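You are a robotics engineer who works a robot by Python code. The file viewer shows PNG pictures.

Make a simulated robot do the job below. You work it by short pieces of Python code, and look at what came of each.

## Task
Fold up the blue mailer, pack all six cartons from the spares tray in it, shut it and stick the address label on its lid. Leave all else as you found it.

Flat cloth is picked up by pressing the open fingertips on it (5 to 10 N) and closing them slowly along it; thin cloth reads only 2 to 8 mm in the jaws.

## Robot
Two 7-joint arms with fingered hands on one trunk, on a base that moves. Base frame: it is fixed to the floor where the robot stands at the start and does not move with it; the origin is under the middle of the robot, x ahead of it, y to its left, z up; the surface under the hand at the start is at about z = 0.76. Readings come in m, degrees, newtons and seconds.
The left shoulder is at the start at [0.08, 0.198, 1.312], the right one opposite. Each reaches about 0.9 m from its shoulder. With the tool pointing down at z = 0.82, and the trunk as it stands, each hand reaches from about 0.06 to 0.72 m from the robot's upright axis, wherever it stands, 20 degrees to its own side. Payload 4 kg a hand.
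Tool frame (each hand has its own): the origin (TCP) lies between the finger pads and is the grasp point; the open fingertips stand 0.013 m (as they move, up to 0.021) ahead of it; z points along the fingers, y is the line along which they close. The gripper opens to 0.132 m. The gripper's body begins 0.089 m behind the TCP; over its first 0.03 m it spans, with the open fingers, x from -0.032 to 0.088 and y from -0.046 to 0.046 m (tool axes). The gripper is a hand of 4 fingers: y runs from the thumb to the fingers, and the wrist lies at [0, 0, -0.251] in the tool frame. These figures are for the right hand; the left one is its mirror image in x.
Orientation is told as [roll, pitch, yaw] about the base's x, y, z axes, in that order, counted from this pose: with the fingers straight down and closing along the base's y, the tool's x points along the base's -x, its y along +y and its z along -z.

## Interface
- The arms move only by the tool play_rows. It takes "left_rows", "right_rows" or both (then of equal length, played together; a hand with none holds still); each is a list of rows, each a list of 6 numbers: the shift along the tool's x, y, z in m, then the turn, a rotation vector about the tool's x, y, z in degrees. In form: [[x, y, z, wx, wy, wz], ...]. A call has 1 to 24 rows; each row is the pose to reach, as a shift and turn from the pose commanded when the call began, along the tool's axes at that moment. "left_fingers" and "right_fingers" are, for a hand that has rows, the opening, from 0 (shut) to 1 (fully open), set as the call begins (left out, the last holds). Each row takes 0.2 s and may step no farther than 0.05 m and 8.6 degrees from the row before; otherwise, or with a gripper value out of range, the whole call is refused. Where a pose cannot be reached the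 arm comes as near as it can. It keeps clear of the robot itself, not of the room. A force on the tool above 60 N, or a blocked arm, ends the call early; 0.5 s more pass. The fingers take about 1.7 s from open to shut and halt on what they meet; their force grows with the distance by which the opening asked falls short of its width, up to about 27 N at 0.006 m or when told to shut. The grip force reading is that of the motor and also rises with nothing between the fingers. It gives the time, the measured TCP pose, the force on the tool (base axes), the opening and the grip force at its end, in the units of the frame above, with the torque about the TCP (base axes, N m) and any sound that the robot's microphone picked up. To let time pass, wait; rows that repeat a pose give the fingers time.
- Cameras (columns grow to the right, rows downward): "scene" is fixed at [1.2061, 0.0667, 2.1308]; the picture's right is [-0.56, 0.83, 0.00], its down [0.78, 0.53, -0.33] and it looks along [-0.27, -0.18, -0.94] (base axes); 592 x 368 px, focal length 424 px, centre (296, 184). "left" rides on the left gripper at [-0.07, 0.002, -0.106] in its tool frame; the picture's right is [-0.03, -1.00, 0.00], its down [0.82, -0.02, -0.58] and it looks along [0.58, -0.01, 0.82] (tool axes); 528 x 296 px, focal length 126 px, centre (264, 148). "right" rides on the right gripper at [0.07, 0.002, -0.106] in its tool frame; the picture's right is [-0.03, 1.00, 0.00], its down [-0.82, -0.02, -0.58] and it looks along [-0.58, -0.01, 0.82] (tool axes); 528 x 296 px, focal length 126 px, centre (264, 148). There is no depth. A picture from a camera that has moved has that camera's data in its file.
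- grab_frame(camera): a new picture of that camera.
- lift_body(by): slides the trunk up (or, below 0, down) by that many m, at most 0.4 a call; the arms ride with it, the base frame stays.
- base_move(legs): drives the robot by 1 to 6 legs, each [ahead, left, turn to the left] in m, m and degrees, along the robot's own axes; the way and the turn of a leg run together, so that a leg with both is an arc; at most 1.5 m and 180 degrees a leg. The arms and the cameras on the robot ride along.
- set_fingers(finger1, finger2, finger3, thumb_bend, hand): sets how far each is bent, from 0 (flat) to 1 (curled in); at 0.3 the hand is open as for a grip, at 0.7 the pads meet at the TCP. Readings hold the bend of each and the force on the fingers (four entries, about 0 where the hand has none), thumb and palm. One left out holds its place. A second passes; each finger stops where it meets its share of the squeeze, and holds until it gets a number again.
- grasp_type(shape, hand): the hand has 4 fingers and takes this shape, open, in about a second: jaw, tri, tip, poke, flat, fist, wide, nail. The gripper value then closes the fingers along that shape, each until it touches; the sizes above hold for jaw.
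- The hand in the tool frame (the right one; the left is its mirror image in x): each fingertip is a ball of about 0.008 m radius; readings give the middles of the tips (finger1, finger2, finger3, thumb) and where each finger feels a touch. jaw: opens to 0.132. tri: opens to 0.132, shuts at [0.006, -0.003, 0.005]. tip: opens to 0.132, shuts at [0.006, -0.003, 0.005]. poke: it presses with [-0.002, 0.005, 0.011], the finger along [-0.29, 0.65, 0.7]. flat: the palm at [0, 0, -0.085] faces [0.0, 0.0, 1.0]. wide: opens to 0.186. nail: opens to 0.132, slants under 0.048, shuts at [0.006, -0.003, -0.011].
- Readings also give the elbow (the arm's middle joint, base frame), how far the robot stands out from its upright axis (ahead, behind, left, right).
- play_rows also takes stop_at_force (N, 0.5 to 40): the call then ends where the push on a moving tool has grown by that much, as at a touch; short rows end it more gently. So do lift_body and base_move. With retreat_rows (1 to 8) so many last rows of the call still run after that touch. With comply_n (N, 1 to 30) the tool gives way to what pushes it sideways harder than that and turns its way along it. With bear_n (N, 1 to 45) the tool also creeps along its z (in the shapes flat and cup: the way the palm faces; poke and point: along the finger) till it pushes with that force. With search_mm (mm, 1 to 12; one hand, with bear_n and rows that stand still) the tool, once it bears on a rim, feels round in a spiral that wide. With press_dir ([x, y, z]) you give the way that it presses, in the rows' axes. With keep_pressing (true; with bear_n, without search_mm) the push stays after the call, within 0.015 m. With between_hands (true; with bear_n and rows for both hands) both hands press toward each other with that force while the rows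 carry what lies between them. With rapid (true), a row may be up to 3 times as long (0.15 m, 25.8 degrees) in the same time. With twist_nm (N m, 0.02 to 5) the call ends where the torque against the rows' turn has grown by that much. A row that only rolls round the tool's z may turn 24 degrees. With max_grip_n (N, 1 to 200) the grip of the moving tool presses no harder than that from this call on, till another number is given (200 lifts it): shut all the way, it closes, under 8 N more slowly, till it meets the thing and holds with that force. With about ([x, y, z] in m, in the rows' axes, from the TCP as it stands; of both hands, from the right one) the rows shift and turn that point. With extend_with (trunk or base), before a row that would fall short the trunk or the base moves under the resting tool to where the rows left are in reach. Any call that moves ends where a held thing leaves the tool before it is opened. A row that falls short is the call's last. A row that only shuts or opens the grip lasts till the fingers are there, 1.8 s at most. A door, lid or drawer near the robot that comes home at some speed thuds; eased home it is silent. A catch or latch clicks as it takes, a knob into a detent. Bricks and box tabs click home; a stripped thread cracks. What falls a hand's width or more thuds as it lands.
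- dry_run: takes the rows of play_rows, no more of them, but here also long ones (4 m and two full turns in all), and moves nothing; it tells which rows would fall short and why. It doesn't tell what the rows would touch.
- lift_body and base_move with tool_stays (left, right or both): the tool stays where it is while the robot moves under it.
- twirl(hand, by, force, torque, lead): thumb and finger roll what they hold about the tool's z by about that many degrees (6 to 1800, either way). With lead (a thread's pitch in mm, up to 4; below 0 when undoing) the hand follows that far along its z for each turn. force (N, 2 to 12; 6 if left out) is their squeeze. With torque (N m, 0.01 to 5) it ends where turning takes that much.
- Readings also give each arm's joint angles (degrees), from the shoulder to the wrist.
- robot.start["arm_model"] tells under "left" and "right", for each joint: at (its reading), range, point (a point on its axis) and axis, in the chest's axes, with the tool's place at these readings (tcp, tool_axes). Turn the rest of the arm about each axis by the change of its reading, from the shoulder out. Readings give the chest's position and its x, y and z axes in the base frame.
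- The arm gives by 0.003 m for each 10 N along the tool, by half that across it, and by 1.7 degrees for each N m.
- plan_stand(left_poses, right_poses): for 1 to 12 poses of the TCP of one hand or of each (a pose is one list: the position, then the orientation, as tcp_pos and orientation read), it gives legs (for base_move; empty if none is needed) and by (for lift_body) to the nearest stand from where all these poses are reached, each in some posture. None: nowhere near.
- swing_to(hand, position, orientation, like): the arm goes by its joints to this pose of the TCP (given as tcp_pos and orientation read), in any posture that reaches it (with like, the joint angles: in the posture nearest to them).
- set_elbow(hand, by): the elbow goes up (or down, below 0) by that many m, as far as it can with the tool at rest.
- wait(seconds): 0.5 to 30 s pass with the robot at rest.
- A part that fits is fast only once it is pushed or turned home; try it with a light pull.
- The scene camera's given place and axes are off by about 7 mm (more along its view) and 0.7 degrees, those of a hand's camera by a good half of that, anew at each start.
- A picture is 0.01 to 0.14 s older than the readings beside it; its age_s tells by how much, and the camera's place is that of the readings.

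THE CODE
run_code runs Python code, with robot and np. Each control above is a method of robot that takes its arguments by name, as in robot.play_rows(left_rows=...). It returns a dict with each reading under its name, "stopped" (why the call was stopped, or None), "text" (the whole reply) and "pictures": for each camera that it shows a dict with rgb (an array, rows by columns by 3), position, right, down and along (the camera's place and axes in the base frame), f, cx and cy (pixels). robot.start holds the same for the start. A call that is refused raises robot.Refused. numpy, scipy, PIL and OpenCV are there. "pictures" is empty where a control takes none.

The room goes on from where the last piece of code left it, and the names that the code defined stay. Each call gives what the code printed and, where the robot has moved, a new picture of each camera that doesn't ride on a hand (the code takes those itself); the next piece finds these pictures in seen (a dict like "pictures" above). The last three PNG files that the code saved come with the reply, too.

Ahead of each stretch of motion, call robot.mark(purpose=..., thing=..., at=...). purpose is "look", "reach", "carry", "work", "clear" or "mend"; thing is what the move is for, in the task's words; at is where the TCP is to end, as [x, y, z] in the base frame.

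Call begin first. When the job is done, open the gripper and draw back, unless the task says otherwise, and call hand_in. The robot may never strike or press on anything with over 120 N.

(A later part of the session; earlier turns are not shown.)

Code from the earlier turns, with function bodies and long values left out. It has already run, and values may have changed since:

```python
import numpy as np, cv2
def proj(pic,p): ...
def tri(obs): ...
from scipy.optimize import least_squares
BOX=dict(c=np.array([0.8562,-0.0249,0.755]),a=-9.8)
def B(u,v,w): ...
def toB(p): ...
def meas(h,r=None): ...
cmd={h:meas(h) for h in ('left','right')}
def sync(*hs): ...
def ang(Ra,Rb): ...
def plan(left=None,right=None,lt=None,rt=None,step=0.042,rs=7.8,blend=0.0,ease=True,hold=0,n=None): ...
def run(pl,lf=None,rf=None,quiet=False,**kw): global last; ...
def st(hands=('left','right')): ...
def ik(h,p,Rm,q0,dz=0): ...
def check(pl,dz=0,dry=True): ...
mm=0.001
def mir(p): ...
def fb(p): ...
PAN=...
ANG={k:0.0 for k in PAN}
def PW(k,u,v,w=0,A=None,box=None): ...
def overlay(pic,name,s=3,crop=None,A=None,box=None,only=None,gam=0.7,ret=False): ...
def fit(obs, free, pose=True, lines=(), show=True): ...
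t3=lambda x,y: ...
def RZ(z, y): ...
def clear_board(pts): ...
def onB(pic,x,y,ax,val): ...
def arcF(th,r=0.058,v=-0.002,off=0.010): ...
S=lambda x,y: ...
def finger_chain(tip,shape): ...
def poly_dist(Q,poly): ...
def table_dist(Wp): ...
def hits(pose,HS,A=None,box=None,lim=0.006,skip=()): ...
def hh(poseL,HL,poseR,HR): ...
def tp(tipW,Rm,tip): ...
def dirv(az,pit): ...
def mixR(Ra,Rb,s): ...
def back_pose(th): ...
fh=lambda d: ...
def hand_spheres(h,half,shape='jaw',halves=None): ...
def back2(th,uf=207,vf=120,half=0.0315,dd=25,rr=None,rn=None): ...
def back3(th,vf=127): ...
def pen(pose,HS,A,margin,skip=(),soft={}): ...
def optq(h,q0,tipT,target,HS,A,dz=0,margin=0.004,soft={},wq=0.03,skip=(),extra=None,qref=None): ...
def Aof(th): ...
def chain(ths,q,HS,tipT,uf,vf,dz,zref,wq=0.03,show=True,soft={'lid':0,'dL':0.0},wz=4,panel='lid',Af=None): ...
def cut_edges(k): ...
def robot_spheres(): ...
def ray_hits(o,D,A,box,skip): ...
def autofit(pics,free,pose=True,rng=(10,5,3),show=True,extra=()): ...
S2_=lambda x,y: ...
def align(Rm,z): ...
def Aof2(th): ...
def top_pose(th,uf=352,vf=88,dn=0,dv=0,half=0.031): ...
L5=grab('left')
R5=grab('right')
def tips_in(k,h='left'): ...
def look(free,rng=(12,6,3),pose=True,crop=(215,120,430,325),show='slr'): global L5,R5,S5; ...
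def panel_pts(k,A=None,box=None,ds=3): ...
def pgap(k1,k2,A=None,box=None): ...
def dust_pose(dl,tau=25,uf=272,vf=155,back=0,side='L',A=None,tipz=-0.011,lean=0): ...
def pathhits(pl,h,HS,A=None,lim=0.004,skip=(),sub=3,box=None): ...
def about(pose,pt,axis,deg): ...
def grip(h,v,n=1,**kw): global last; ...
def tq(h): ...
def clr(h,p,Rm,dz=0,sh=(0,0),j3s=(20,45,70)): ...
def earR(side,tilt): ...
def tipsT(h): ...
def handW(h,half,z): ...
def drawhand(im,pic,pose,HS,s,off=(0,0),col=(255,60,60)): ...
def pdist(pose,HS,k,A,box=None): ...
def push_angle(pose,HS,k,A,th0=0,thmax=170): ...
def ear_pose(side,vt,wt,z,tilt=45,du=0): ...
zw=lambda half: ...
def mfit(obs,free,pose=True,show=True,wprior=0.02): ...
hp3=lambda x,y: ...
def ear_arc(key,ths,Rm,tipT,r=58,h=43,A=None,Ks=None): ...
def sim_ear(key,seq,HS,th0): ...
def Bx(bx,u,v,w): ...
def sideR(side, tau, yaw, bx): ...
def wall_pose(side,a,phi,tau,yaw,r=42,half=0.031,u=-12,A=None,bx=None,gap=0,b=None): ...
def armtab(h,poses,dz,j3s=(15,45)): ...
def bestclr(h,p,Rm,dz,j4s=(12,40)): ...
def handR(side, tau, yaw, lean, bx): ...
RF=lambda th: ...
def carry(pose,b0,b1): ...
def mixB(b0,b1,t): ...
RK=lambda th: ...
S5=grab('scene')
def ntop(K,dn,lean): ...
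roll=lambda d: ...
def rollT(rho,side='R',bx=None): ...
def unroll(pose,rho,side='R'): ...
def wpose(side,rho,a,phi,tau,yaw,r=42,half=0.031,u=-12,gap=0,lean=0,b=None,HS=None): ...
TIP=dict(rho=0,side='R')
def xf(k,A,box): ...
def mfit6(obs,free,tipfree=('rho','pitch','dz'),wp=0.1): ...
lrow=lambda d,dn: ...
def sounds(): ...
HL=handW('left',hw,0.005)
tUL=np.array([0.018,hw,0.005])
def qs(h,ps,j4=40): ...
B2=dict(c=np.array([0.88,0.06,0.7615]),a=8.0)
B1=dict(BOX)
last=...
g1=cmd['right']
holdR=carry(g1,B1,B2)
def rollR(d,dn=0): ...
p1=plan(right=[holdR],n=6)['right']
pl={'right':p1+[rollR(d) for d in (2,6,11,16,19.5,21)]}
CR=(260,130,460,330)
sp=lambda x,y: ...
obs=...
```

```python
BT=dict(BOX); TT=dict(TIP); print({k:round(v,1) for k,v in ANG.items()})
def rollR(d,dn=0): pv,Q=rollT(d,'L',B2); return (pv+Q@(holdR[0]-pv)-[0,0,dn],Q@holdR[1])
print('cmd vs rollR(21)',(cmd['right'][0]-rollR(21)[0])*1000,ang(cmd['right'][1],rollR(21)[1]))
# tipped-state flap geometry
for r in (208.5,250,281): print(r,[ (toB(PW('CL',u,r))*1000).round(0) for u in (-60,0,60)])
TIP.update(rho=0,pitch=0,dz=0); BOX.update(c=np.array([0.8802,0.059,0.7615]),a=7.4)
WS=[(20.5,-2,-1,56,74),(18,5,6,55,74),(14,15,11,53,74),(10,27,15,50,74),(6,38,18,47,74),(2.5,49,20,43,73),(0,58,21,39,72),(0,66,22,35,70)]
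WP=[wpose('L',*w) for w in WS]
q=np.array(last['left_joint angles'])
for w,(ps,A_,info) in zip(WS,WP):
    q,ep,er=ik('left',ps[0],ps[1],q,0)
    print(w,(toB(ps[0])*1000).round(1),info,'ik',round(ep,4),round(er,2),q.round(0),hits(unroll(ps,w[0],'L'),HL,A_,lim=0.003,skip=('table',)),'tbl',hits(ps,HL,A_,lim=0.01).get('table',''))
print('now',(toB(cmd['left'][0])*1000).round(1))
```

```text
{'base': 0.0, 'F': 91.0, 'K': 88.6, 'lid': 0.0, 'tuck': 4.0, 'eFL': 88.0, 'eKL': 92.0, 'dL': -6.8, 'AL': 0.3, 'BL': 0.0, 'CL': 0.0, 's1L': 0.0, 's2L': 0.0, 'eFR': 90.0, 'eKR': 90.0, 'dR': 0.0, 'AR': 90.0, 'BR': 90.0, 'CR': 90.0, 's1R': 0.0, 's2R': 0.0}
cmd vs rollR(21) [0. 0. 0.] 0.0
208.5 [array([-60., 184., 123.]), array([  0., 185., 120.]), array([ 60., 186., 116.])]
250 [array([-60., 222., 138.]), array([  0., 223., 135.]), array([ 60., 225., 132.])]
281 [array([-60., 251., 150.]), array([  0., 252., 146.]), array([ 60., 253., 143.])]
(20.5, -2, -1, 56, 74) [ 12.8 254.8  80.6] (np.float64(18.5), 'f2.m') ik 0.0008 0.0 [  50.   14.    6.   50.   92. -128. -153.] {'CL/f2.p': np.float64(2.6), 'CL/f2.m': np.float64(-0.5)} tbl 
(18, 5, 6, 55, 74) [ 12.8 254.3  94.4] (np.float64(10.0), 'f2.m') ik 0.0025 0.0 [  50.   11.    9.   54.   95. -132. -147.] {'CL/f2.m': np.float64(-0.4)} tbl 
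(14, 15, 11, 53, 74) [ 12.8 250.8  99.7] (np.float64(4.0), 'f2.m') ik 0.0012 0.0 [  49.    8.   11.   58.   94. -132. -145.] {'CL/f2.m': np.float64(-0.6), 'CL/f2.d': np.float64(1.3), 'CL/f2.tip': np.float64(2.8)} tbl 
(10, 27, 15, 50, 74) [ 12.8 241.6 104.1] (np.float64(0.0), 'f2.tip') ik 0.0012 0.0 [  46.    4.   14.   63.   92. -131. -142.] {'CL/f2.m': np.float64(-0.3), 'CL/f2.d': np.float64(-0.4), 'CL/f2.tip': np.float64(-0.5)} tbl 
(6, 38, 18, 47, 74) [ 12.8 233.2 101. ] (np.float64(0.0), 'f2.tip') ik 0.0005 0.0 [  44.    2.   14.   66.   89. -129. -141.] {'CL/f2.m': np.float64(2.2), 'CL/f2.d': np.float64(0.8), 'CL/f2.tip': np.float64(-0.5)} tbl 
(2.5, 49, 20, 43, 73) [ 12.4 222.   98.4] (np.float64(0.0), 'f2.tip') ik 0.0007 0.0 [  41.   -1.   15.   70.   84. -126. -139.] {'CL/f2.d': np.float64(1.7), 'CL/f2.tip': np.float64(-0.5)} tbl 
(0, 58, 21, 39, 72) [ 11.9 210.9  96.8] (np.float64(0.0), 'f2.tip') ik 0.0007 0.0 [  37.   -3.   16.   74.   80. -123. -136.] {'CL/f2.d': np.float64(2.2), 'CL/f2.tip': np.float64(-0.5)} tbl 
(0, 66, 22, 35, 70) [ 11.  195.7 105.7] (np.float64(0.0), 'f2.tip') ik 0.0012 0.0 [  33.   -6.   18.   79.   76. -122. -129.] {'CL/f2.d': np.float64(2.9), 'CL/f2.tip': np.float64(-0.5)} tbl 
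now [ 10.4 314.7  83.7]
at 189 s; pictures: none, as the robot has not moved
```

```python
p0=(WP[0][0][0]-[0,0,0.003],WP[0][0][1])
BF=dict(BOX)
TIP.update(TT); BOX.update(BT)
pl=plan(left=[p0],n=3); print(pathhits(pl,'left',HL,lim=0.008))
TIP.update(rho=0,pitch=0,dz=0); BOX.update(BF)
L=list(pl['left']); Rr=[rollR(21)]*3
dns=[0,0,0.0005,0.001,0.002,0.003,0.0038,0.004]
prev=(p0,21,0)
for w,(ps,_,_),dn in zip(WS[1:],WP[1:],dns[1:]):
    for t in (0.5,1):
        L.append((prev[0][0]*(1-t)+ps[0]*t,mixR(prev[0][1],ps[1],t))); Rr.append(rollR(prev[1]*(1-t)+w[0]*t,prev[2]*(1-t)+dn*t))
    prev=(ps,w[0],dn)
pl={'left':L,'right':Rr}; check(pl)
ok=True
robot.mark(purpose='work',thing='left side wall of the mailer',at=L[-1][0].tolist())
run(pl); ANG.update(AL=66,BL=11,CL=11); look(None)
```

```text
{}
left 17 rows; ik err [0.002 0.    0.323] q end [  33.   -6.   19.   79.   76. -122. -129.]
right 17 rows; ik err [0.    0.    0.042] q end [ -26.  -13.   51.   39.   33.  -92. -147.]
every row is in reach
left fingertips at the last pose, as now bent (base frame): [[0.829, 0.25, 0.856], [0.845, 0.223, 0.874], [0.901, 0.248, 0.863], [0.884, 0.275, 0.843]]
right fingertips at the last pose, as now bent (base frame): [[0.801, -0.015, 0.798], [0.797, 0.021, 0.802], [0.808, 0.022, 0.802], [0.813, -0.014, 0.798]]
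t 192.7 stopped: None | chest z 1.4297 |  []
  left B [0.0095 0.1932 0.1026] err mm [-1.5 -2.6 -3.1] 0.6deg F_B [-0.3  0.8 -0.3] open 0.0463 gf 0.1 ff [0.0, 1.1, 0.0, 0.0, 0.1, 0.0] q [32.4, -6.6, 18.7, 78.0, 75.2, -121.1, -129.3]
  right B [-0.0808 -0.0465  0.0455] err mm [ 1.1 -0.7  2.1] 0.3deg F_B [ 0.1 -2.2  5.6] open 0.0 gf 26.6 ff [25.6, 24.4, 23.8, 0.0, 26.8, 0.1] q [-26.2, -12.7, 50.9, 39.7, 33.4, -91.8, -147.4]
  board clearance 0.043
at 193 s; pictures: scene, s.png, l.png, r.png
```

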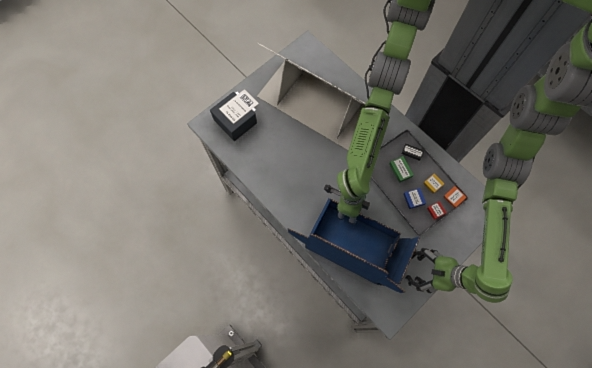

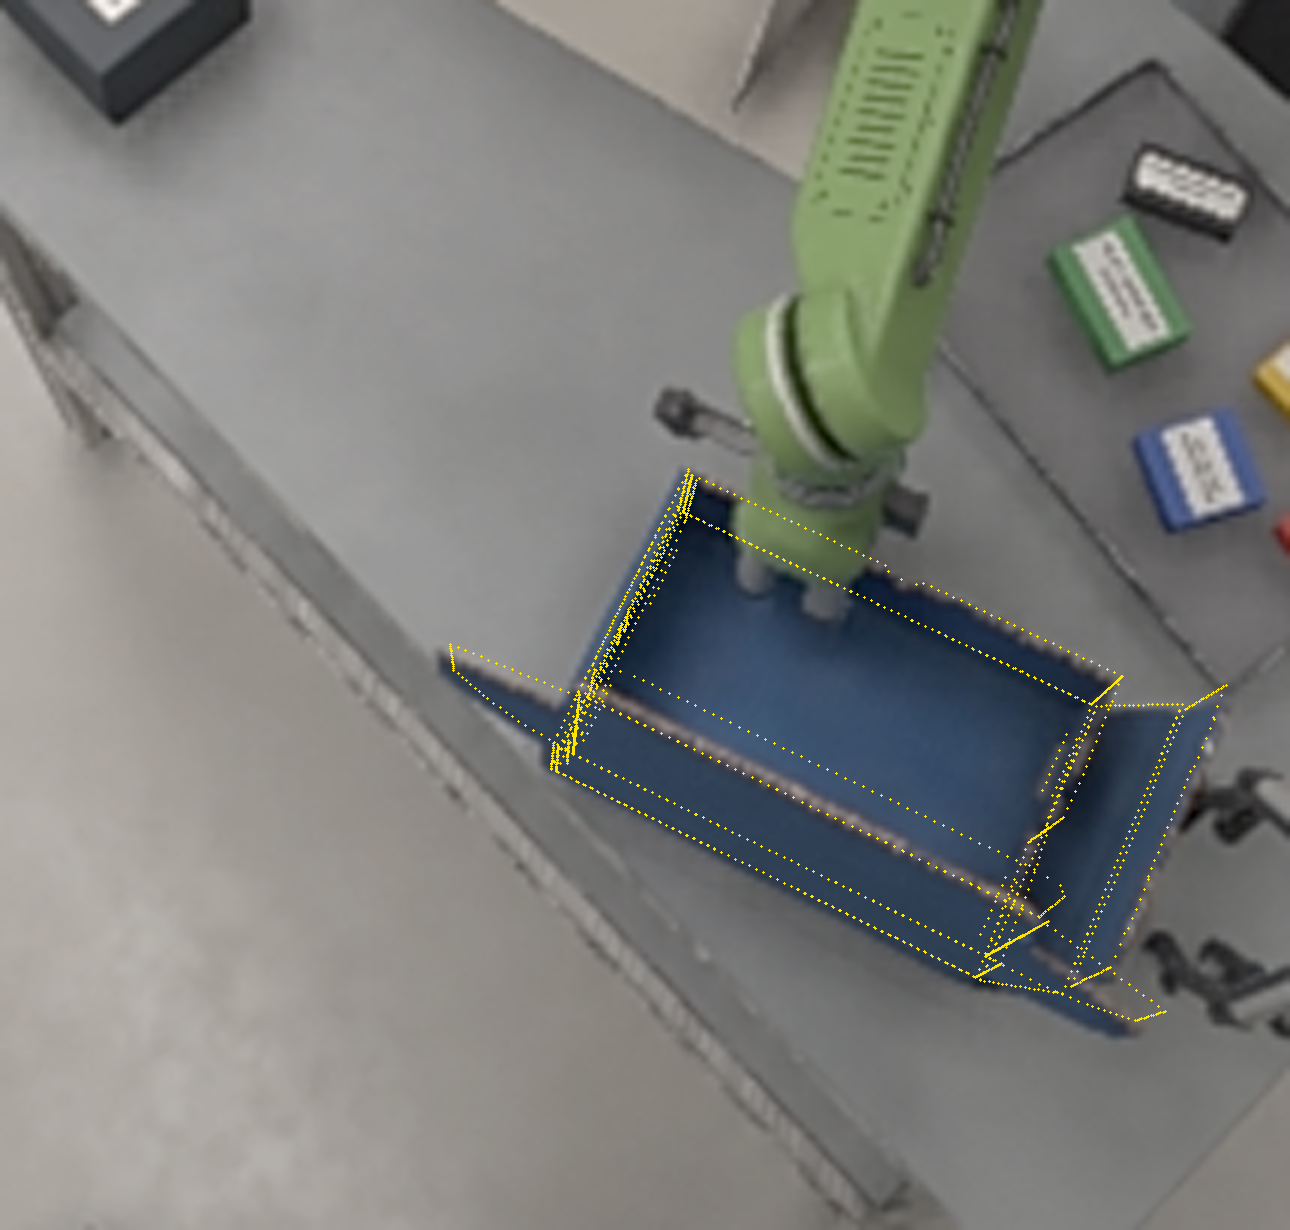

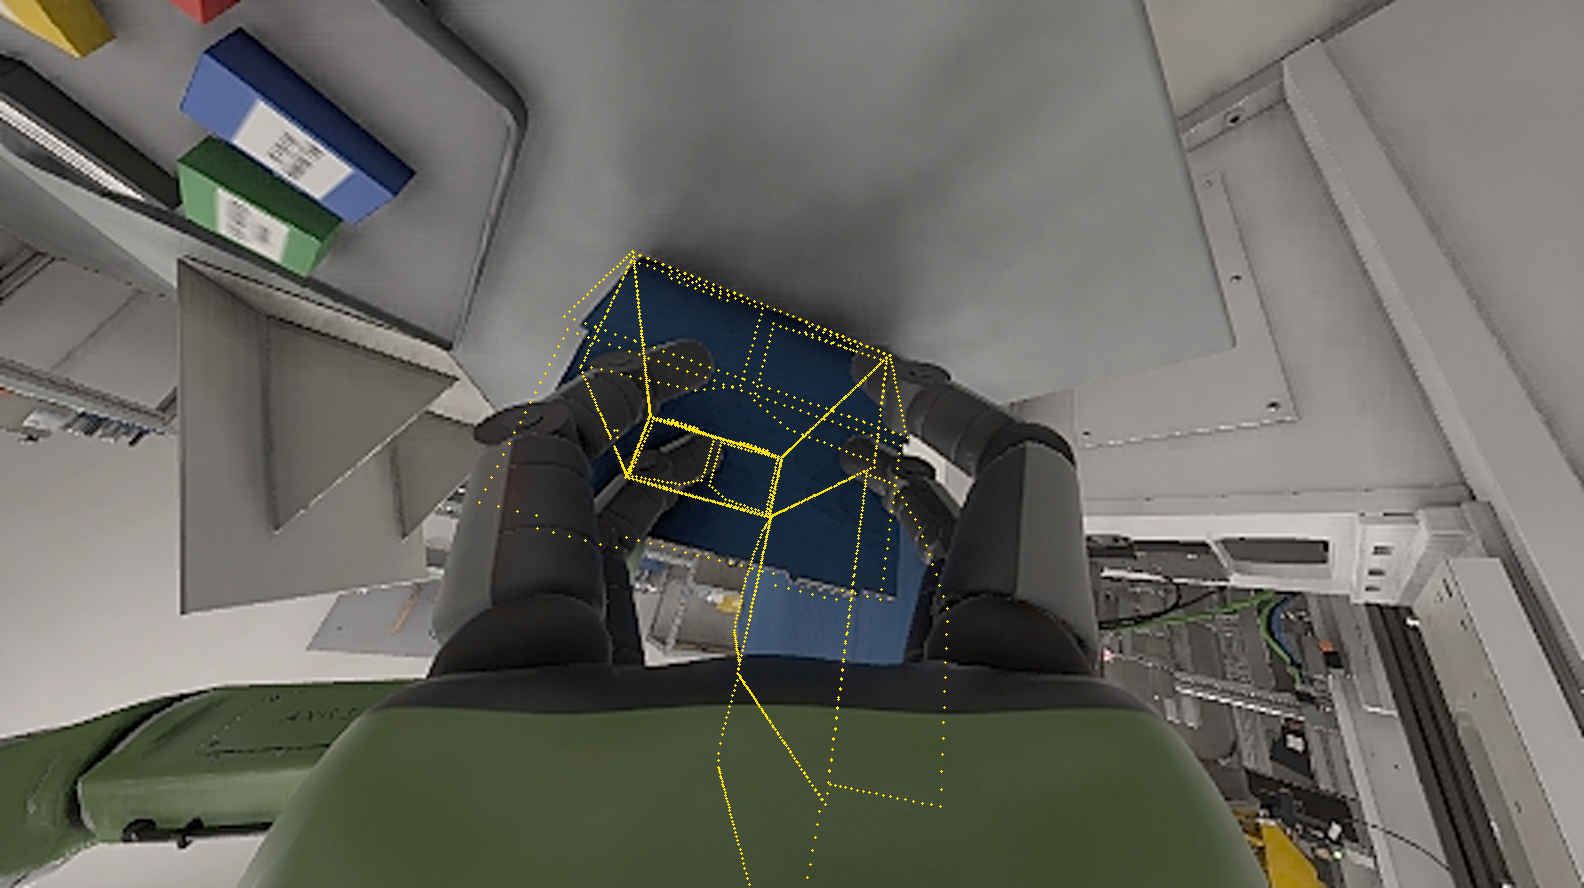

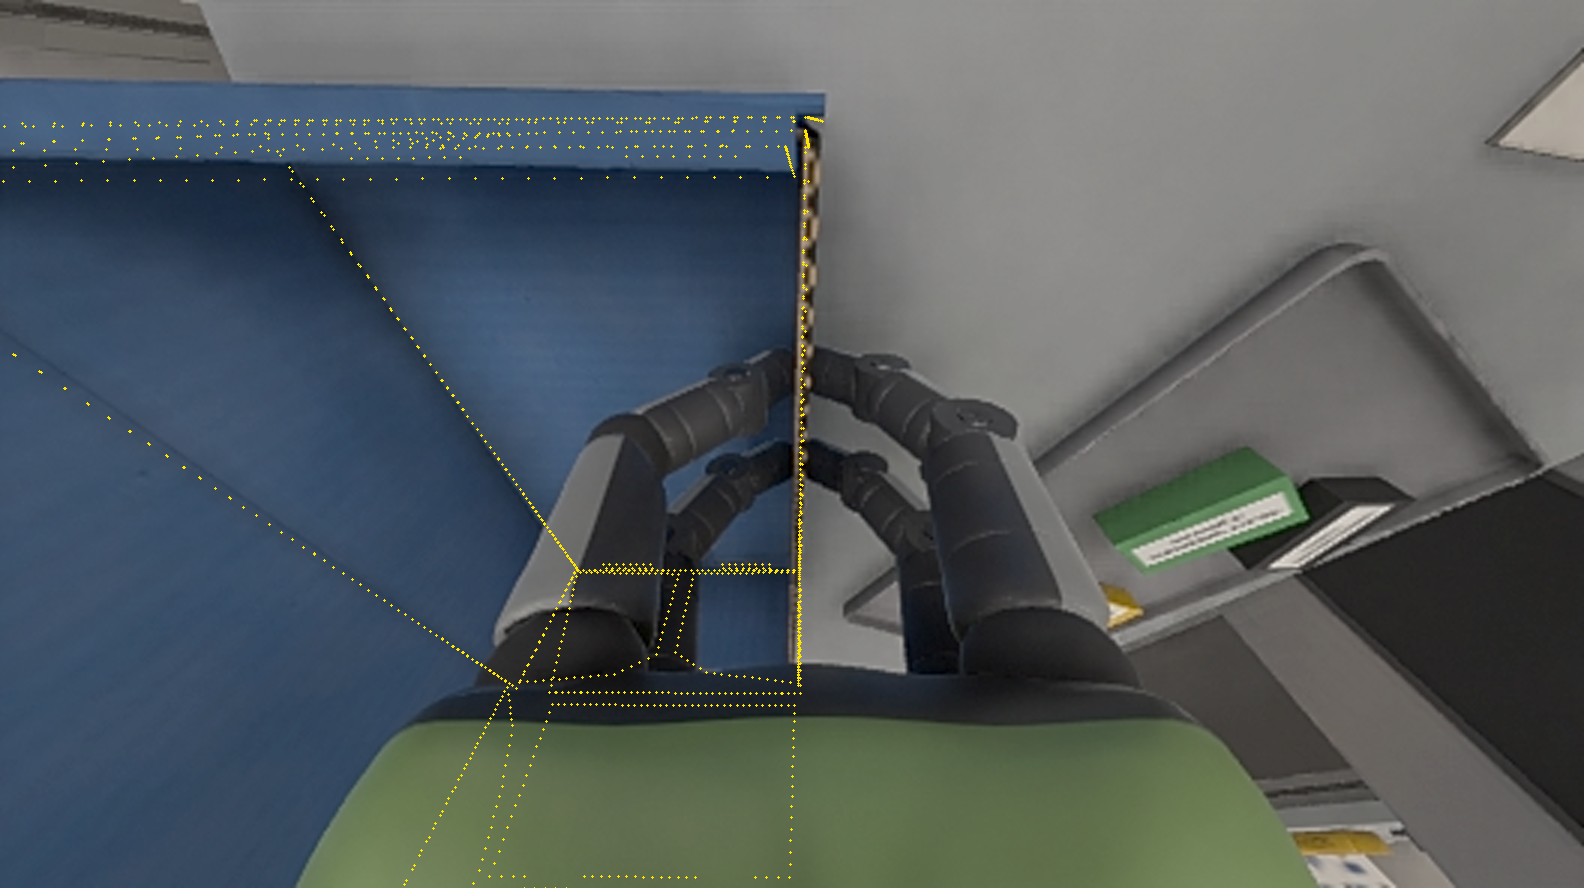

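```python
autofit([S5,L5,R5],['AL','BL','CL','K','lid','tuck','dL','dR','F'],rng=(8,5,3))
print(BOX,{k:round(v,1) for k,v in ANG.items()})
overlay(S5,'s.png',7,(280,185,440,310)); overlay(L5,'l.png',5,(130,60,400,240)); print(tips_in('CL','left'))
```

```text
box [0.8847 0.0543 0.7615] 6.62 AL=65.4(0.7) BL=42.0(8.8) CL=-27.6(9.4) K=92.5(3.2) lid=-11.5(7.5) tuck=15.4(24.6) dL=-6.5(7.5) dR=0.0(33.3) F=94.5(0.9) n 211 med res 0.42
{'c': array([0.8847, 0.0543, 0.7615]), 'a': np.float64(6.618252767388083)} {'base': 0.0, 'F': 94.5, 'K': 92.5, 'lid': -11.5, 'tuck': 15.4, 'eFL': 88.0, 'eKL': 92.0, 'dL': -6.5, 'AL': 65.4, 'BL': 42.0, 'CL': -27.6, 's1L': 0.0, 's2L': 0.0, 'eFR': 90.0, 'eKR': 90.0, 'dR': 0.0, 'AR': 90.0, 'BR': 90.0, 'CR': 90.0, 's1R': 0.0, 's2R': 0.0}
[[-32.0, 237.0, -40.0], [-20.0, 249.0, -10.0], [38.0, 241.0, -30.0], [24.0, 227.0, -61.0]]
None
at 193 s; pictures: s.png, l.png
```

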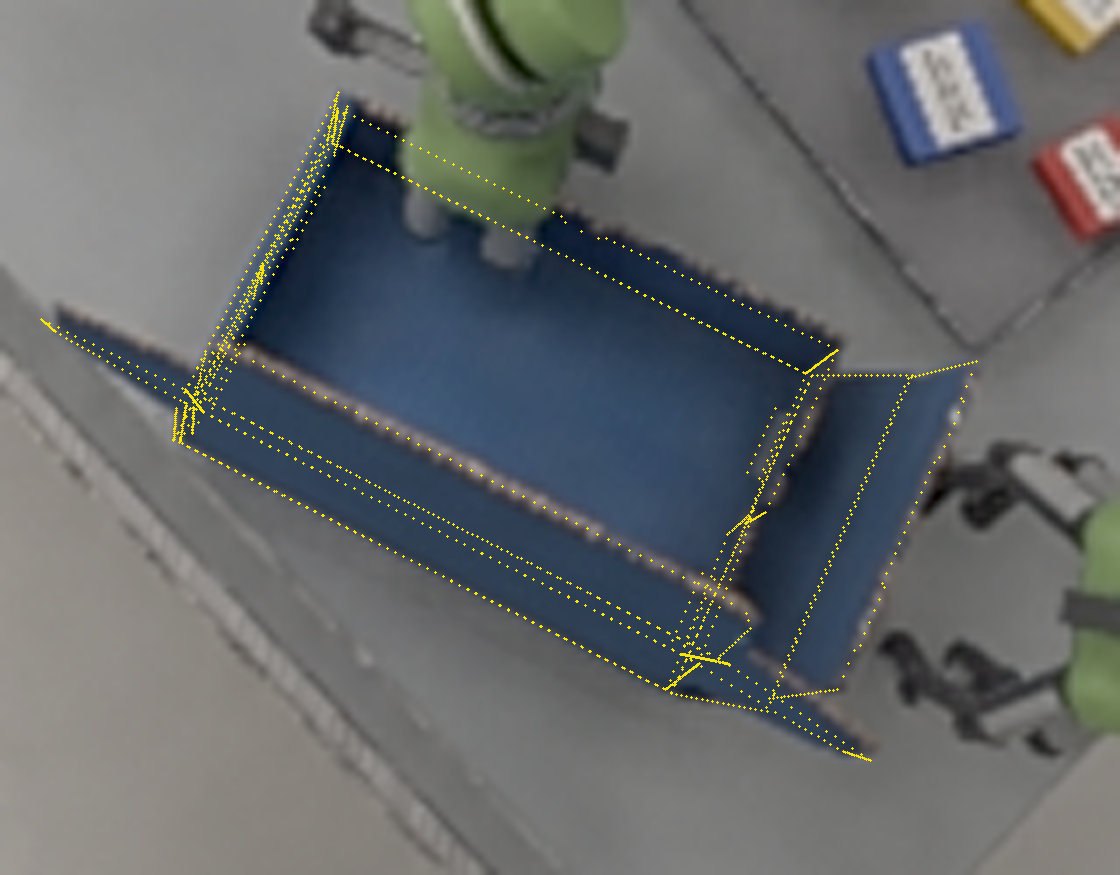

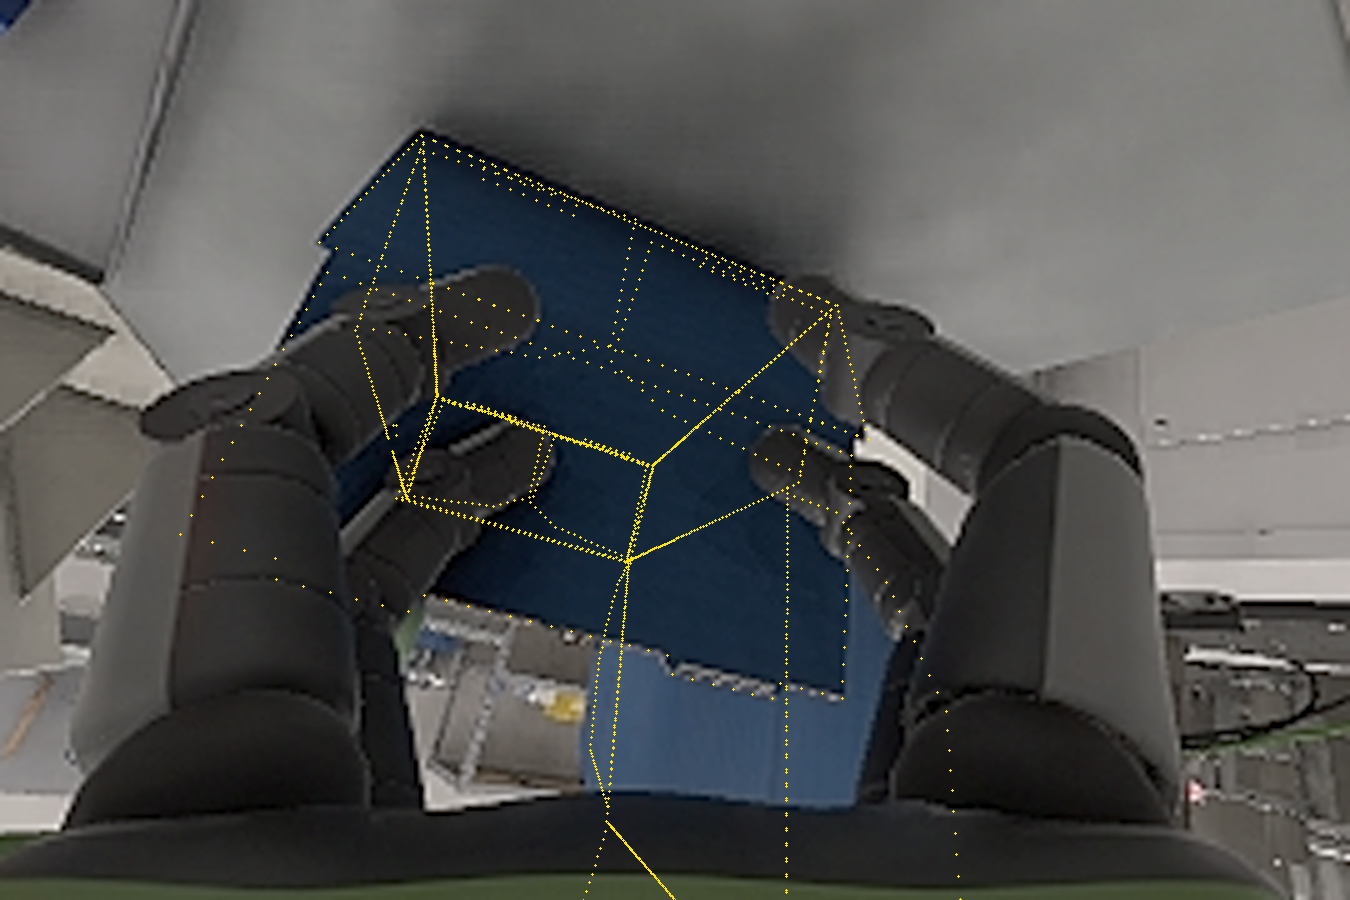

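```python
for k in ['AL','BL','CL','F','K','dL','tuck','lid']: print(k,np.round(PAN[k][2],1).tolist())
BOX.update(BF); ANG.update(AL=66,BL=8,CL=8,K=88.6,lid=0,tuck=4,F=91)
def cp(x,y,s,c): return np.array([x/s+c[0],y/s+c[1]])
def mfitw(obs,free,pose=True,wprior=0.02):
    A_in=dict(ANG); b_in=dict(BOX)
    def un(x):
        A=dict(A_in); A.update(zip(free,x[3:])); return A,dict(c=b_in['c']+np.r_[x[:2]*mm,0],a=b_in['a']+x[2])
    def res(x):
        A,bx=un(x); r=[]
        for pic,px,k,u,v,w in obs:
            Pw=PW(k,u,v,w,A,bx); sig=np.hypot(0.5,pic['f']*0.0012/((Pw-pic['position'])@pic['along'])); r.append((proj(pic,Pw)-px)/sig)
        return np.array(r)
    s=least_squares(lambda x:np.r_[res(x).ravel(),x[:3]*(0.01 if pose else 100),(x[3:]-[A_in[k] for k in free])*wprior],np.r_[0,0,0,[ANG[k] for k in free]],loss='soft_l1')
    A,bx=un(s.x); ANG.update({k:float(v) for k,v in A.items()}); BOX.update(bx)
    print('box',BOX['c'],round(BOX['a'],2),{k:round(ANG[k],1) for k in free},np.linalg.norm(res(s.x),axis=1).round(1))
c=(130,60)
uA=max(p[0] for p in PAN['AL'][2]); uC=max(p[0] for p in PAN['CL'][2])
obs=[(L5,cp(420,128,5,c),'AL',-uA,126,-1.5),(L5,cp(838,303,5,c),'AL',uA,126,-1.5),(L5,cp(315,243,5,c),'AL',-uA,202,-1.5),(L5,cp(866,440,5,c),'AL',uA,202,-1.5),(L5,cp(843,700,5,c),'CL',uC,281,-1.5),
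 (R5,cp(826,94,3,(0,0)),'AR',-uA,-202,-1.5),(R5,cp(578,571,3,(0,0)),'base',79,120,1.5),(S5,cp(975,362,7,(280,185)),'CL',-uC,281,0),(S5,cp(840,688,7,(280,185)),'CL',uC,281,0),(S5,cp(345,95,7,(280,185)),'AR',-uA,-202,0)]
mfitw(obs,['AL','CL'])
overlay(S5,'s.png',7,(280,185,440,310)); overlay(L5,'l.png',5,(130,60,400,240)); overlay(R5,'r.png'); tips_in('CL','left')
```

```text
AL [[-82, 126], [82, 126], [82, 202], [-82, 202]]
BL [[-78.0, 202.0], [78.0, 202.0], [78.0, 208.5], [-78.0, 208.5]]
CL [[-78.0, 208.5], [78.0, 208.5], [75.5, 281.0], [58.0, 281.0], [56.0, 285.0], [30.0, 285.0], [28.0, 281.0], [-28.0, 281.0], [-30.0, 285.0], [-56.0, 285.0], [-58.0, 281.0], [-75.5, 281.0]]
F [[-81.5, -123.0], [-81.5, 123.0], [-156.5, 123.0], [-156.5, 11.0], [-149.0, 8.0], [-146.0, 0.0], [-149.0, -8.0], [-156.5, -11.0], [-156.5, -123.0]]
K [[81.5, -123.0], [81.5, 123.0], [158.0, 123.0], [158.0, -123.0]]
dL [[160.0, 114.5], [172.0, 142.0], [196.0, 163.0], [228.0, 181.0], [288.0, 181.0], [310.0, 116.0], [318.0, 114.5]]
tuck [[318, -110], [318, 110], [368, 110], [381, 105], [386, 92], [386, -92], [381, -105], [368, -110]]
lid [[158.0, -114.5], [158.0, 114.5], [318.0, 114.5], [318.0, -114.5]]
box [0.8828 0.0564 0.7615] 6.49 {'AL': 67.9, 'CL': 7.2} [1.  1.  0.6 0.2 1.5 0.6 4.5 2.4 1.3 0.8]
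[[-30.0, 233.0, -39.0], [-19.0, 247.0, -9.0], [39.0, 237.0, -29.0], [25.0, 221.0, -60.0]]
at 193 s; pictures: s.png, l.png, r.png
```

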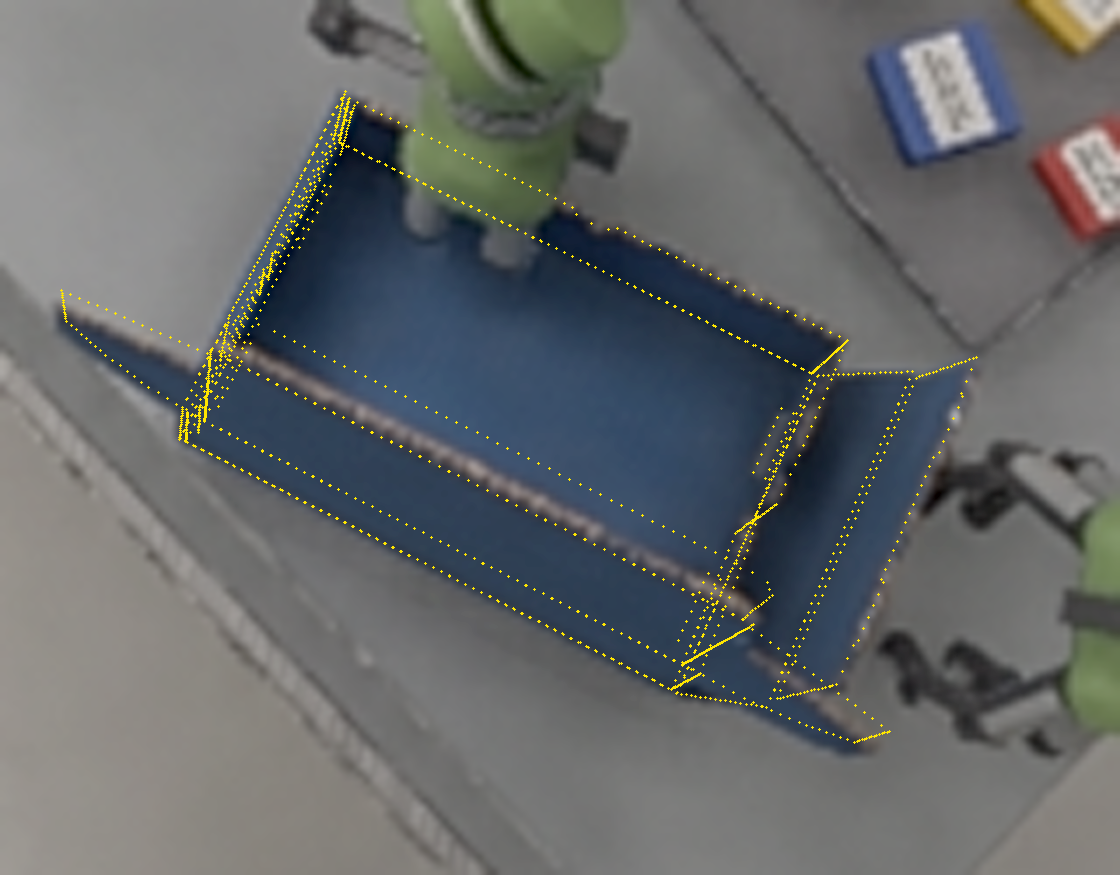

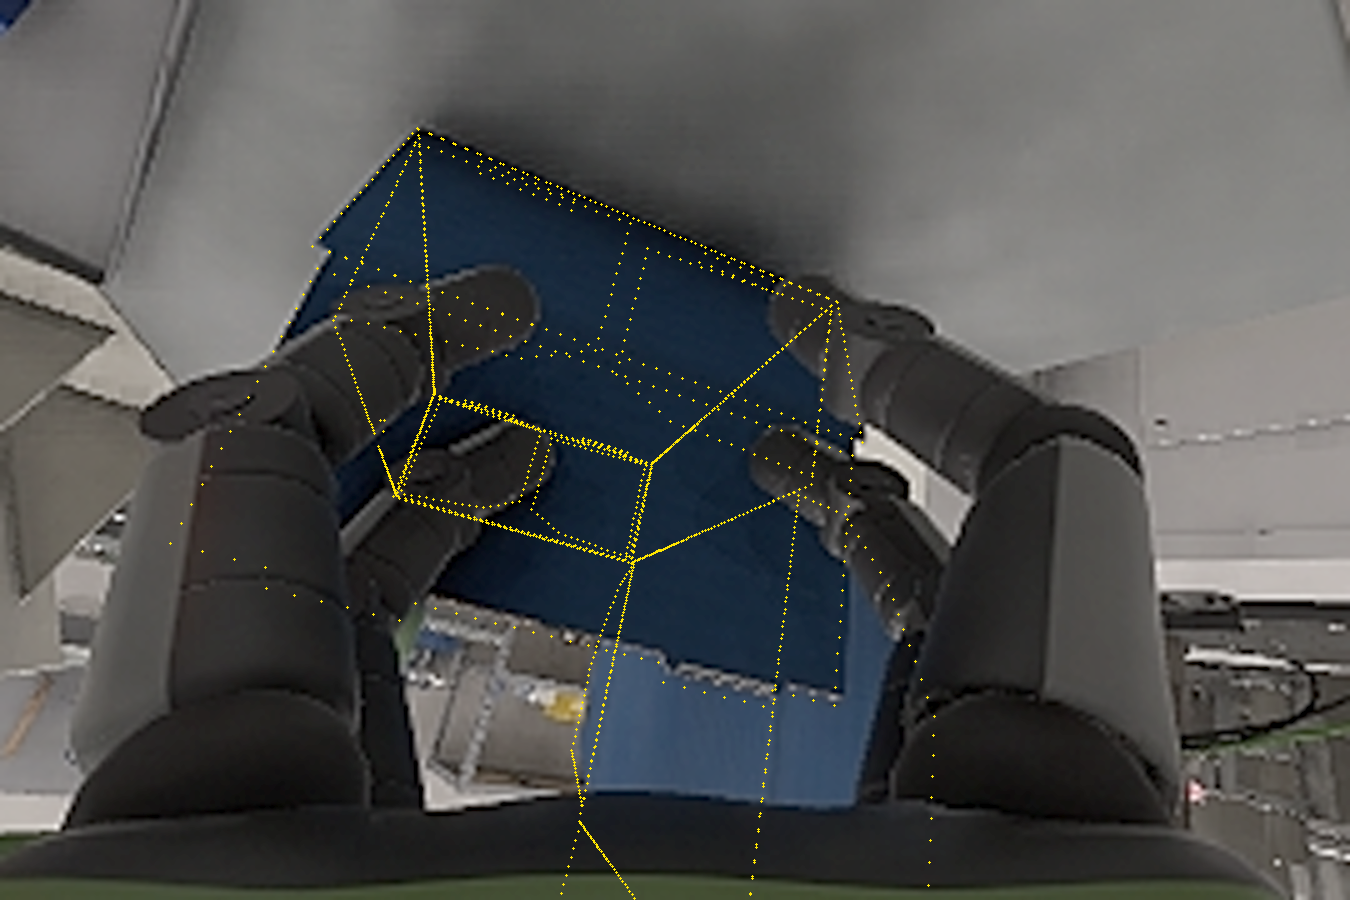

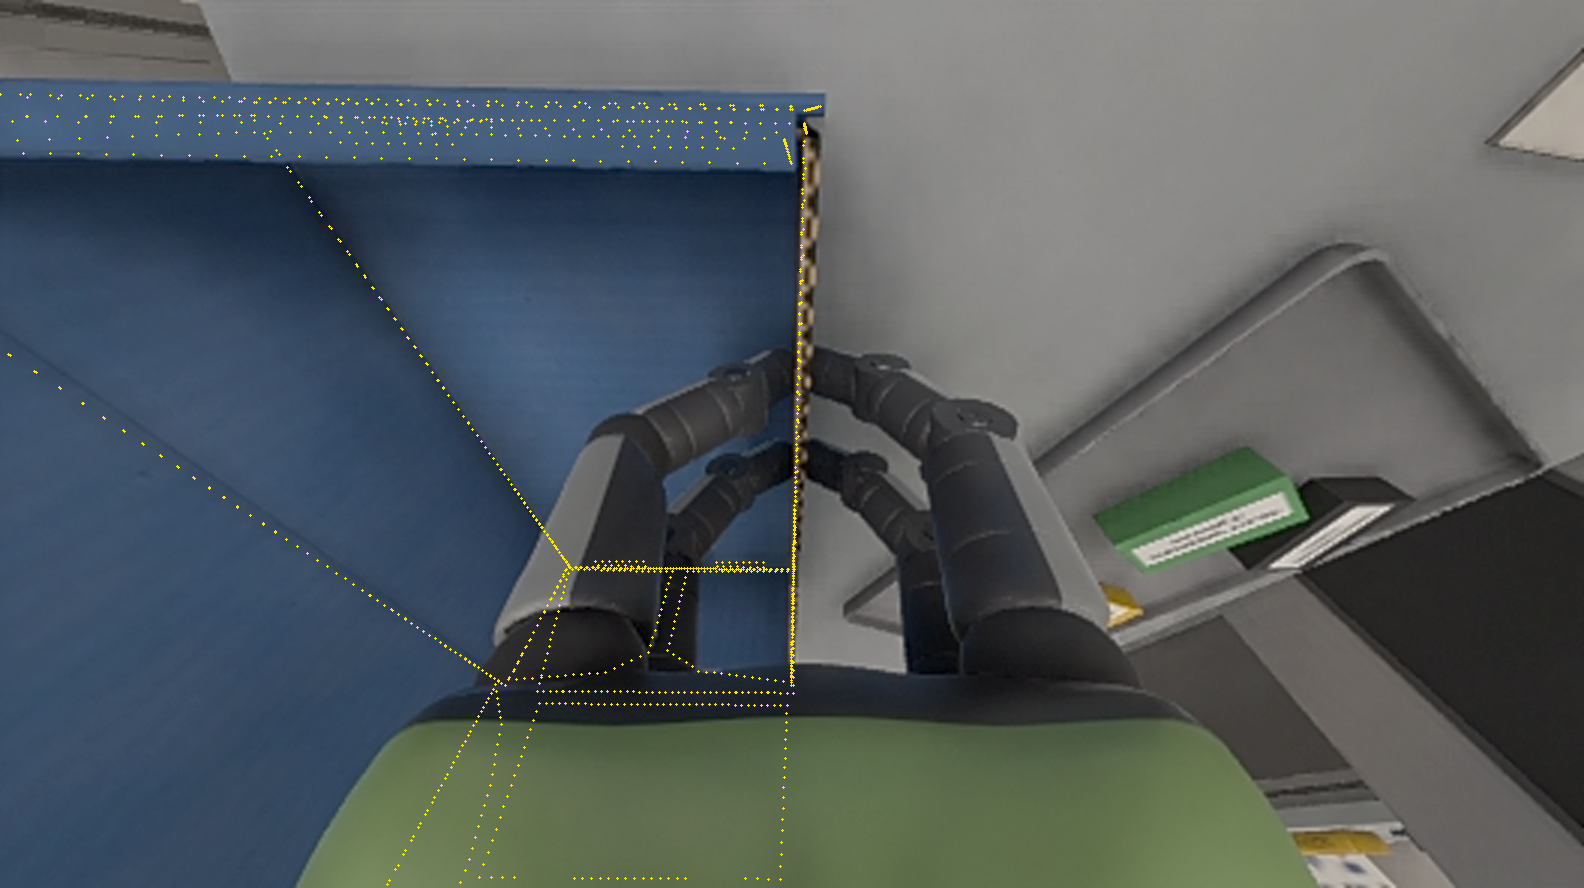

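```python
ANG.update(lid=-4)
WS=[(0,74,23,31,66),(0,82,25,27,60),(0,89,29,22,51),(0,90,40,17,41),(0,90,52,12,30),(0,90,66,7,18),(0,90,78,3,8),(0,90,88,0,1)]
us=np.linspace(-17,-13,8)
WP=[wpose('L',*w,u=u) for w,u in zip(WS,us)]
q=np.array(last['left_joint angles'])
for w,(ps,A_,info) in zip(WS,WP):
    q,ep,er=ik('left',ps[0],ps[1],q,0)
    print(w,(toB(ps[0])*1000).round(1),info,'ik',round(ep,4),round(er,2),q.round(0),hits(ps,HL,A_,lim=0.006,skip=('table',)))
print('now',(toB(cmd['left'][0])*1000).round(1))
```

```text
(0, 74, 23, 31, 66) [  4.  180.2 111.8] (np.float64(0.0), 'f2.tip') ik 0.0011 0.0 [  28.   -9.   21.   81.   72. -121. -121.] {'CL/f2.d': np.float64(3.5), 'CL/f2.tip': np.float64(-0.5)}
(0, 82, 25, 27, 60) [  1.4 163.8 115.3] (np.float64(0.0), 'f2.tip') ik 0.0012 0.0 [  23.  -11.   23.   83.   68. -119. -111.] {'CL/f2.d': np.float64(4.1), 'CL/f2.tip': np.float64(-0.5)}
(0, 89, 29, 22, 51) [ -3.1 148.3 116.4] (np.float64(0.0), 'f2.tip') ik 0.0015 0.0 [  17.  -13.   25.   85.   62. -118.  -97.] {'CL/f2.d': np.float64(4.5), 'CL/f2.tip': np.float64(-0.5)}
(0, 90, 40, 17, 41) [ -8.5 140.  115.5] (np.float64(0.0), 'f2.tip') ik 0.0014 0.0 [  12.  -14.   26.   86.   57. -118.  -83.] {'CL/f2.d': np.float64(5.2), 'CL/f2.tip': np.float64(-0.5)}
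(0, 90, 52, 12, 30) [-14.8 132.6 113.4] (np.float64(0.0), 'f2.tip') ik 0.0015 0.0 [   7.  -15.   28.   86.   52. -118.  -67.] {'CL/f2.tip': np.float64(-0.5)}
(0, 90, 66, 7, 18) [-21.7 123.8 108.8] (np.float64(0.0), 'f2.tip') ik 0.0016 0.0 [   1.  -16.   29.   84.   47. -118.  -51.] {'CL/f1.tip': np.float64(2.8), 'CL/f2.tip': np.float64(-0.5)}
(0, 90, 78, 3, 8) [-27.1 116.4 103.3] (np.float64(0.0), 'f2.tip') ik 0.0013 0.0 [  -3.  -15.   30.   83.   43. -118.  -37.] {'CL/f1.tip': np.float64(0.3), 'CL/f2.tip': np.float64(-0.5)}
(0, 90, 88, 0, 1) [-30.5 111.2  97.6] (np.float64(0.0), 'f2.tip') ik 0.0009 0.0 [  -6.  -15.   30.   81.   40. -118.  -27.] {'CL/f1.tip': np.float64(-0.5), 'CL/f2.tip': np.float64(-0.5)}
now [  5.5 198.7 105.7]
at 193 s; pictures: none, as the robot has not moved
```

```python
L=[];Rr=[]; prev=cmd['left']
for i,(ps,_,_) in enumerate(WP):
    for t in (0.5,1):
        L.append((prev[0]*(1-t)+ps[0]*t,mixR(prev[1],ps[1],t))); Rr.append(rollR(0,min(0.0055,0.004+0.0005*len(L))))
    prev=ps
HRs=hand_spheres('right',0.0095)
print([hh(l,HL,r,HRs)[0] for l,r in zip(L,Rr)][::3],hh(L[-1],HL,Rr[-1],HRs))
pl={'left':L,'right':Rr}; check(pl)
robot.mark(purpose='work',thing='left side wall of the mailer',at=L[-1][0].tolist())
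run(pl); ANG.update(AL=90,BL=44,CL=44); look(None,crop=(270,175,440,310))
print([ (toB(meas('left')[0]+meas('left')[1]@t)*1000).round(1) for t in tipsT('left')])
```

```text
[np.float64(170.3), np.float64(141.1), np.float64(112.7), np.float64(93.8), np.float64(72.8), np.float64(57.3)] (np.float64(57.3), np.str_('f1.p'), np.str_('cube'))
left 16 rows; ik err [0.001 0.001 0.285] q end [  -6.  -15.   30.   81.   40. -118.  -27.]
right 16 rows; ik err [0.    0.    0.042] q end [ -26.  -12.   50.   39.   33.  -91. -148.]
every row is in reach
left fingertips at the last pose, as now bent (base frame): [[0.823, 0.128, 0.85], [0.859, 0.132, 0.849], [0.853, 0.193, 0.85], [0.817, 0.19, 0.85]]
right fingertips at the last pose, as now bent (base frame): [[0.801, -0.015, 0.796], [0.797, 0.021, 0.8], [0.808, 0.022, 0.8], [0.812, -0.013, 0.796]]
t 196.4 stopped: None | chest z 1.4259 |  []
  left B [-0.0314  0.108   0.0947] err mm [-1.  -3.2 -2.9] 0.4deg F_B [-0.4  1.1  1.8] open 0.0467 gf 0.2 ff [0.0, 2.0, 0.0, 0.0, 0.1, 0.0] q [-6.7, -15.3, 30.9, 80.3, 39.6, -118.3, -26.3]
  right B [-0.0813 -0.044   0.0449] err mm [2.1 0.2 3. ] 0.2deg F_B [-0.4 -1.3 10.3] open 0.0 gf 27.5 ff [27.9, 25.5, 24.8, 0.0, 28.2, 0.0] q [-26.2, -12.6, 51.2, 39.7, 33.5, -92.2, -147.2]
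  board clearance 0.042
[array([-48.8,  77.9,  89.8]), array([-14.2,  75. ,  89.5]), array([-12.7, 138.4,  89.6]), array([-49.9, 138.6,  89.9])]
at 196 s; pictures: scene, s.png, l.png, r.png
```

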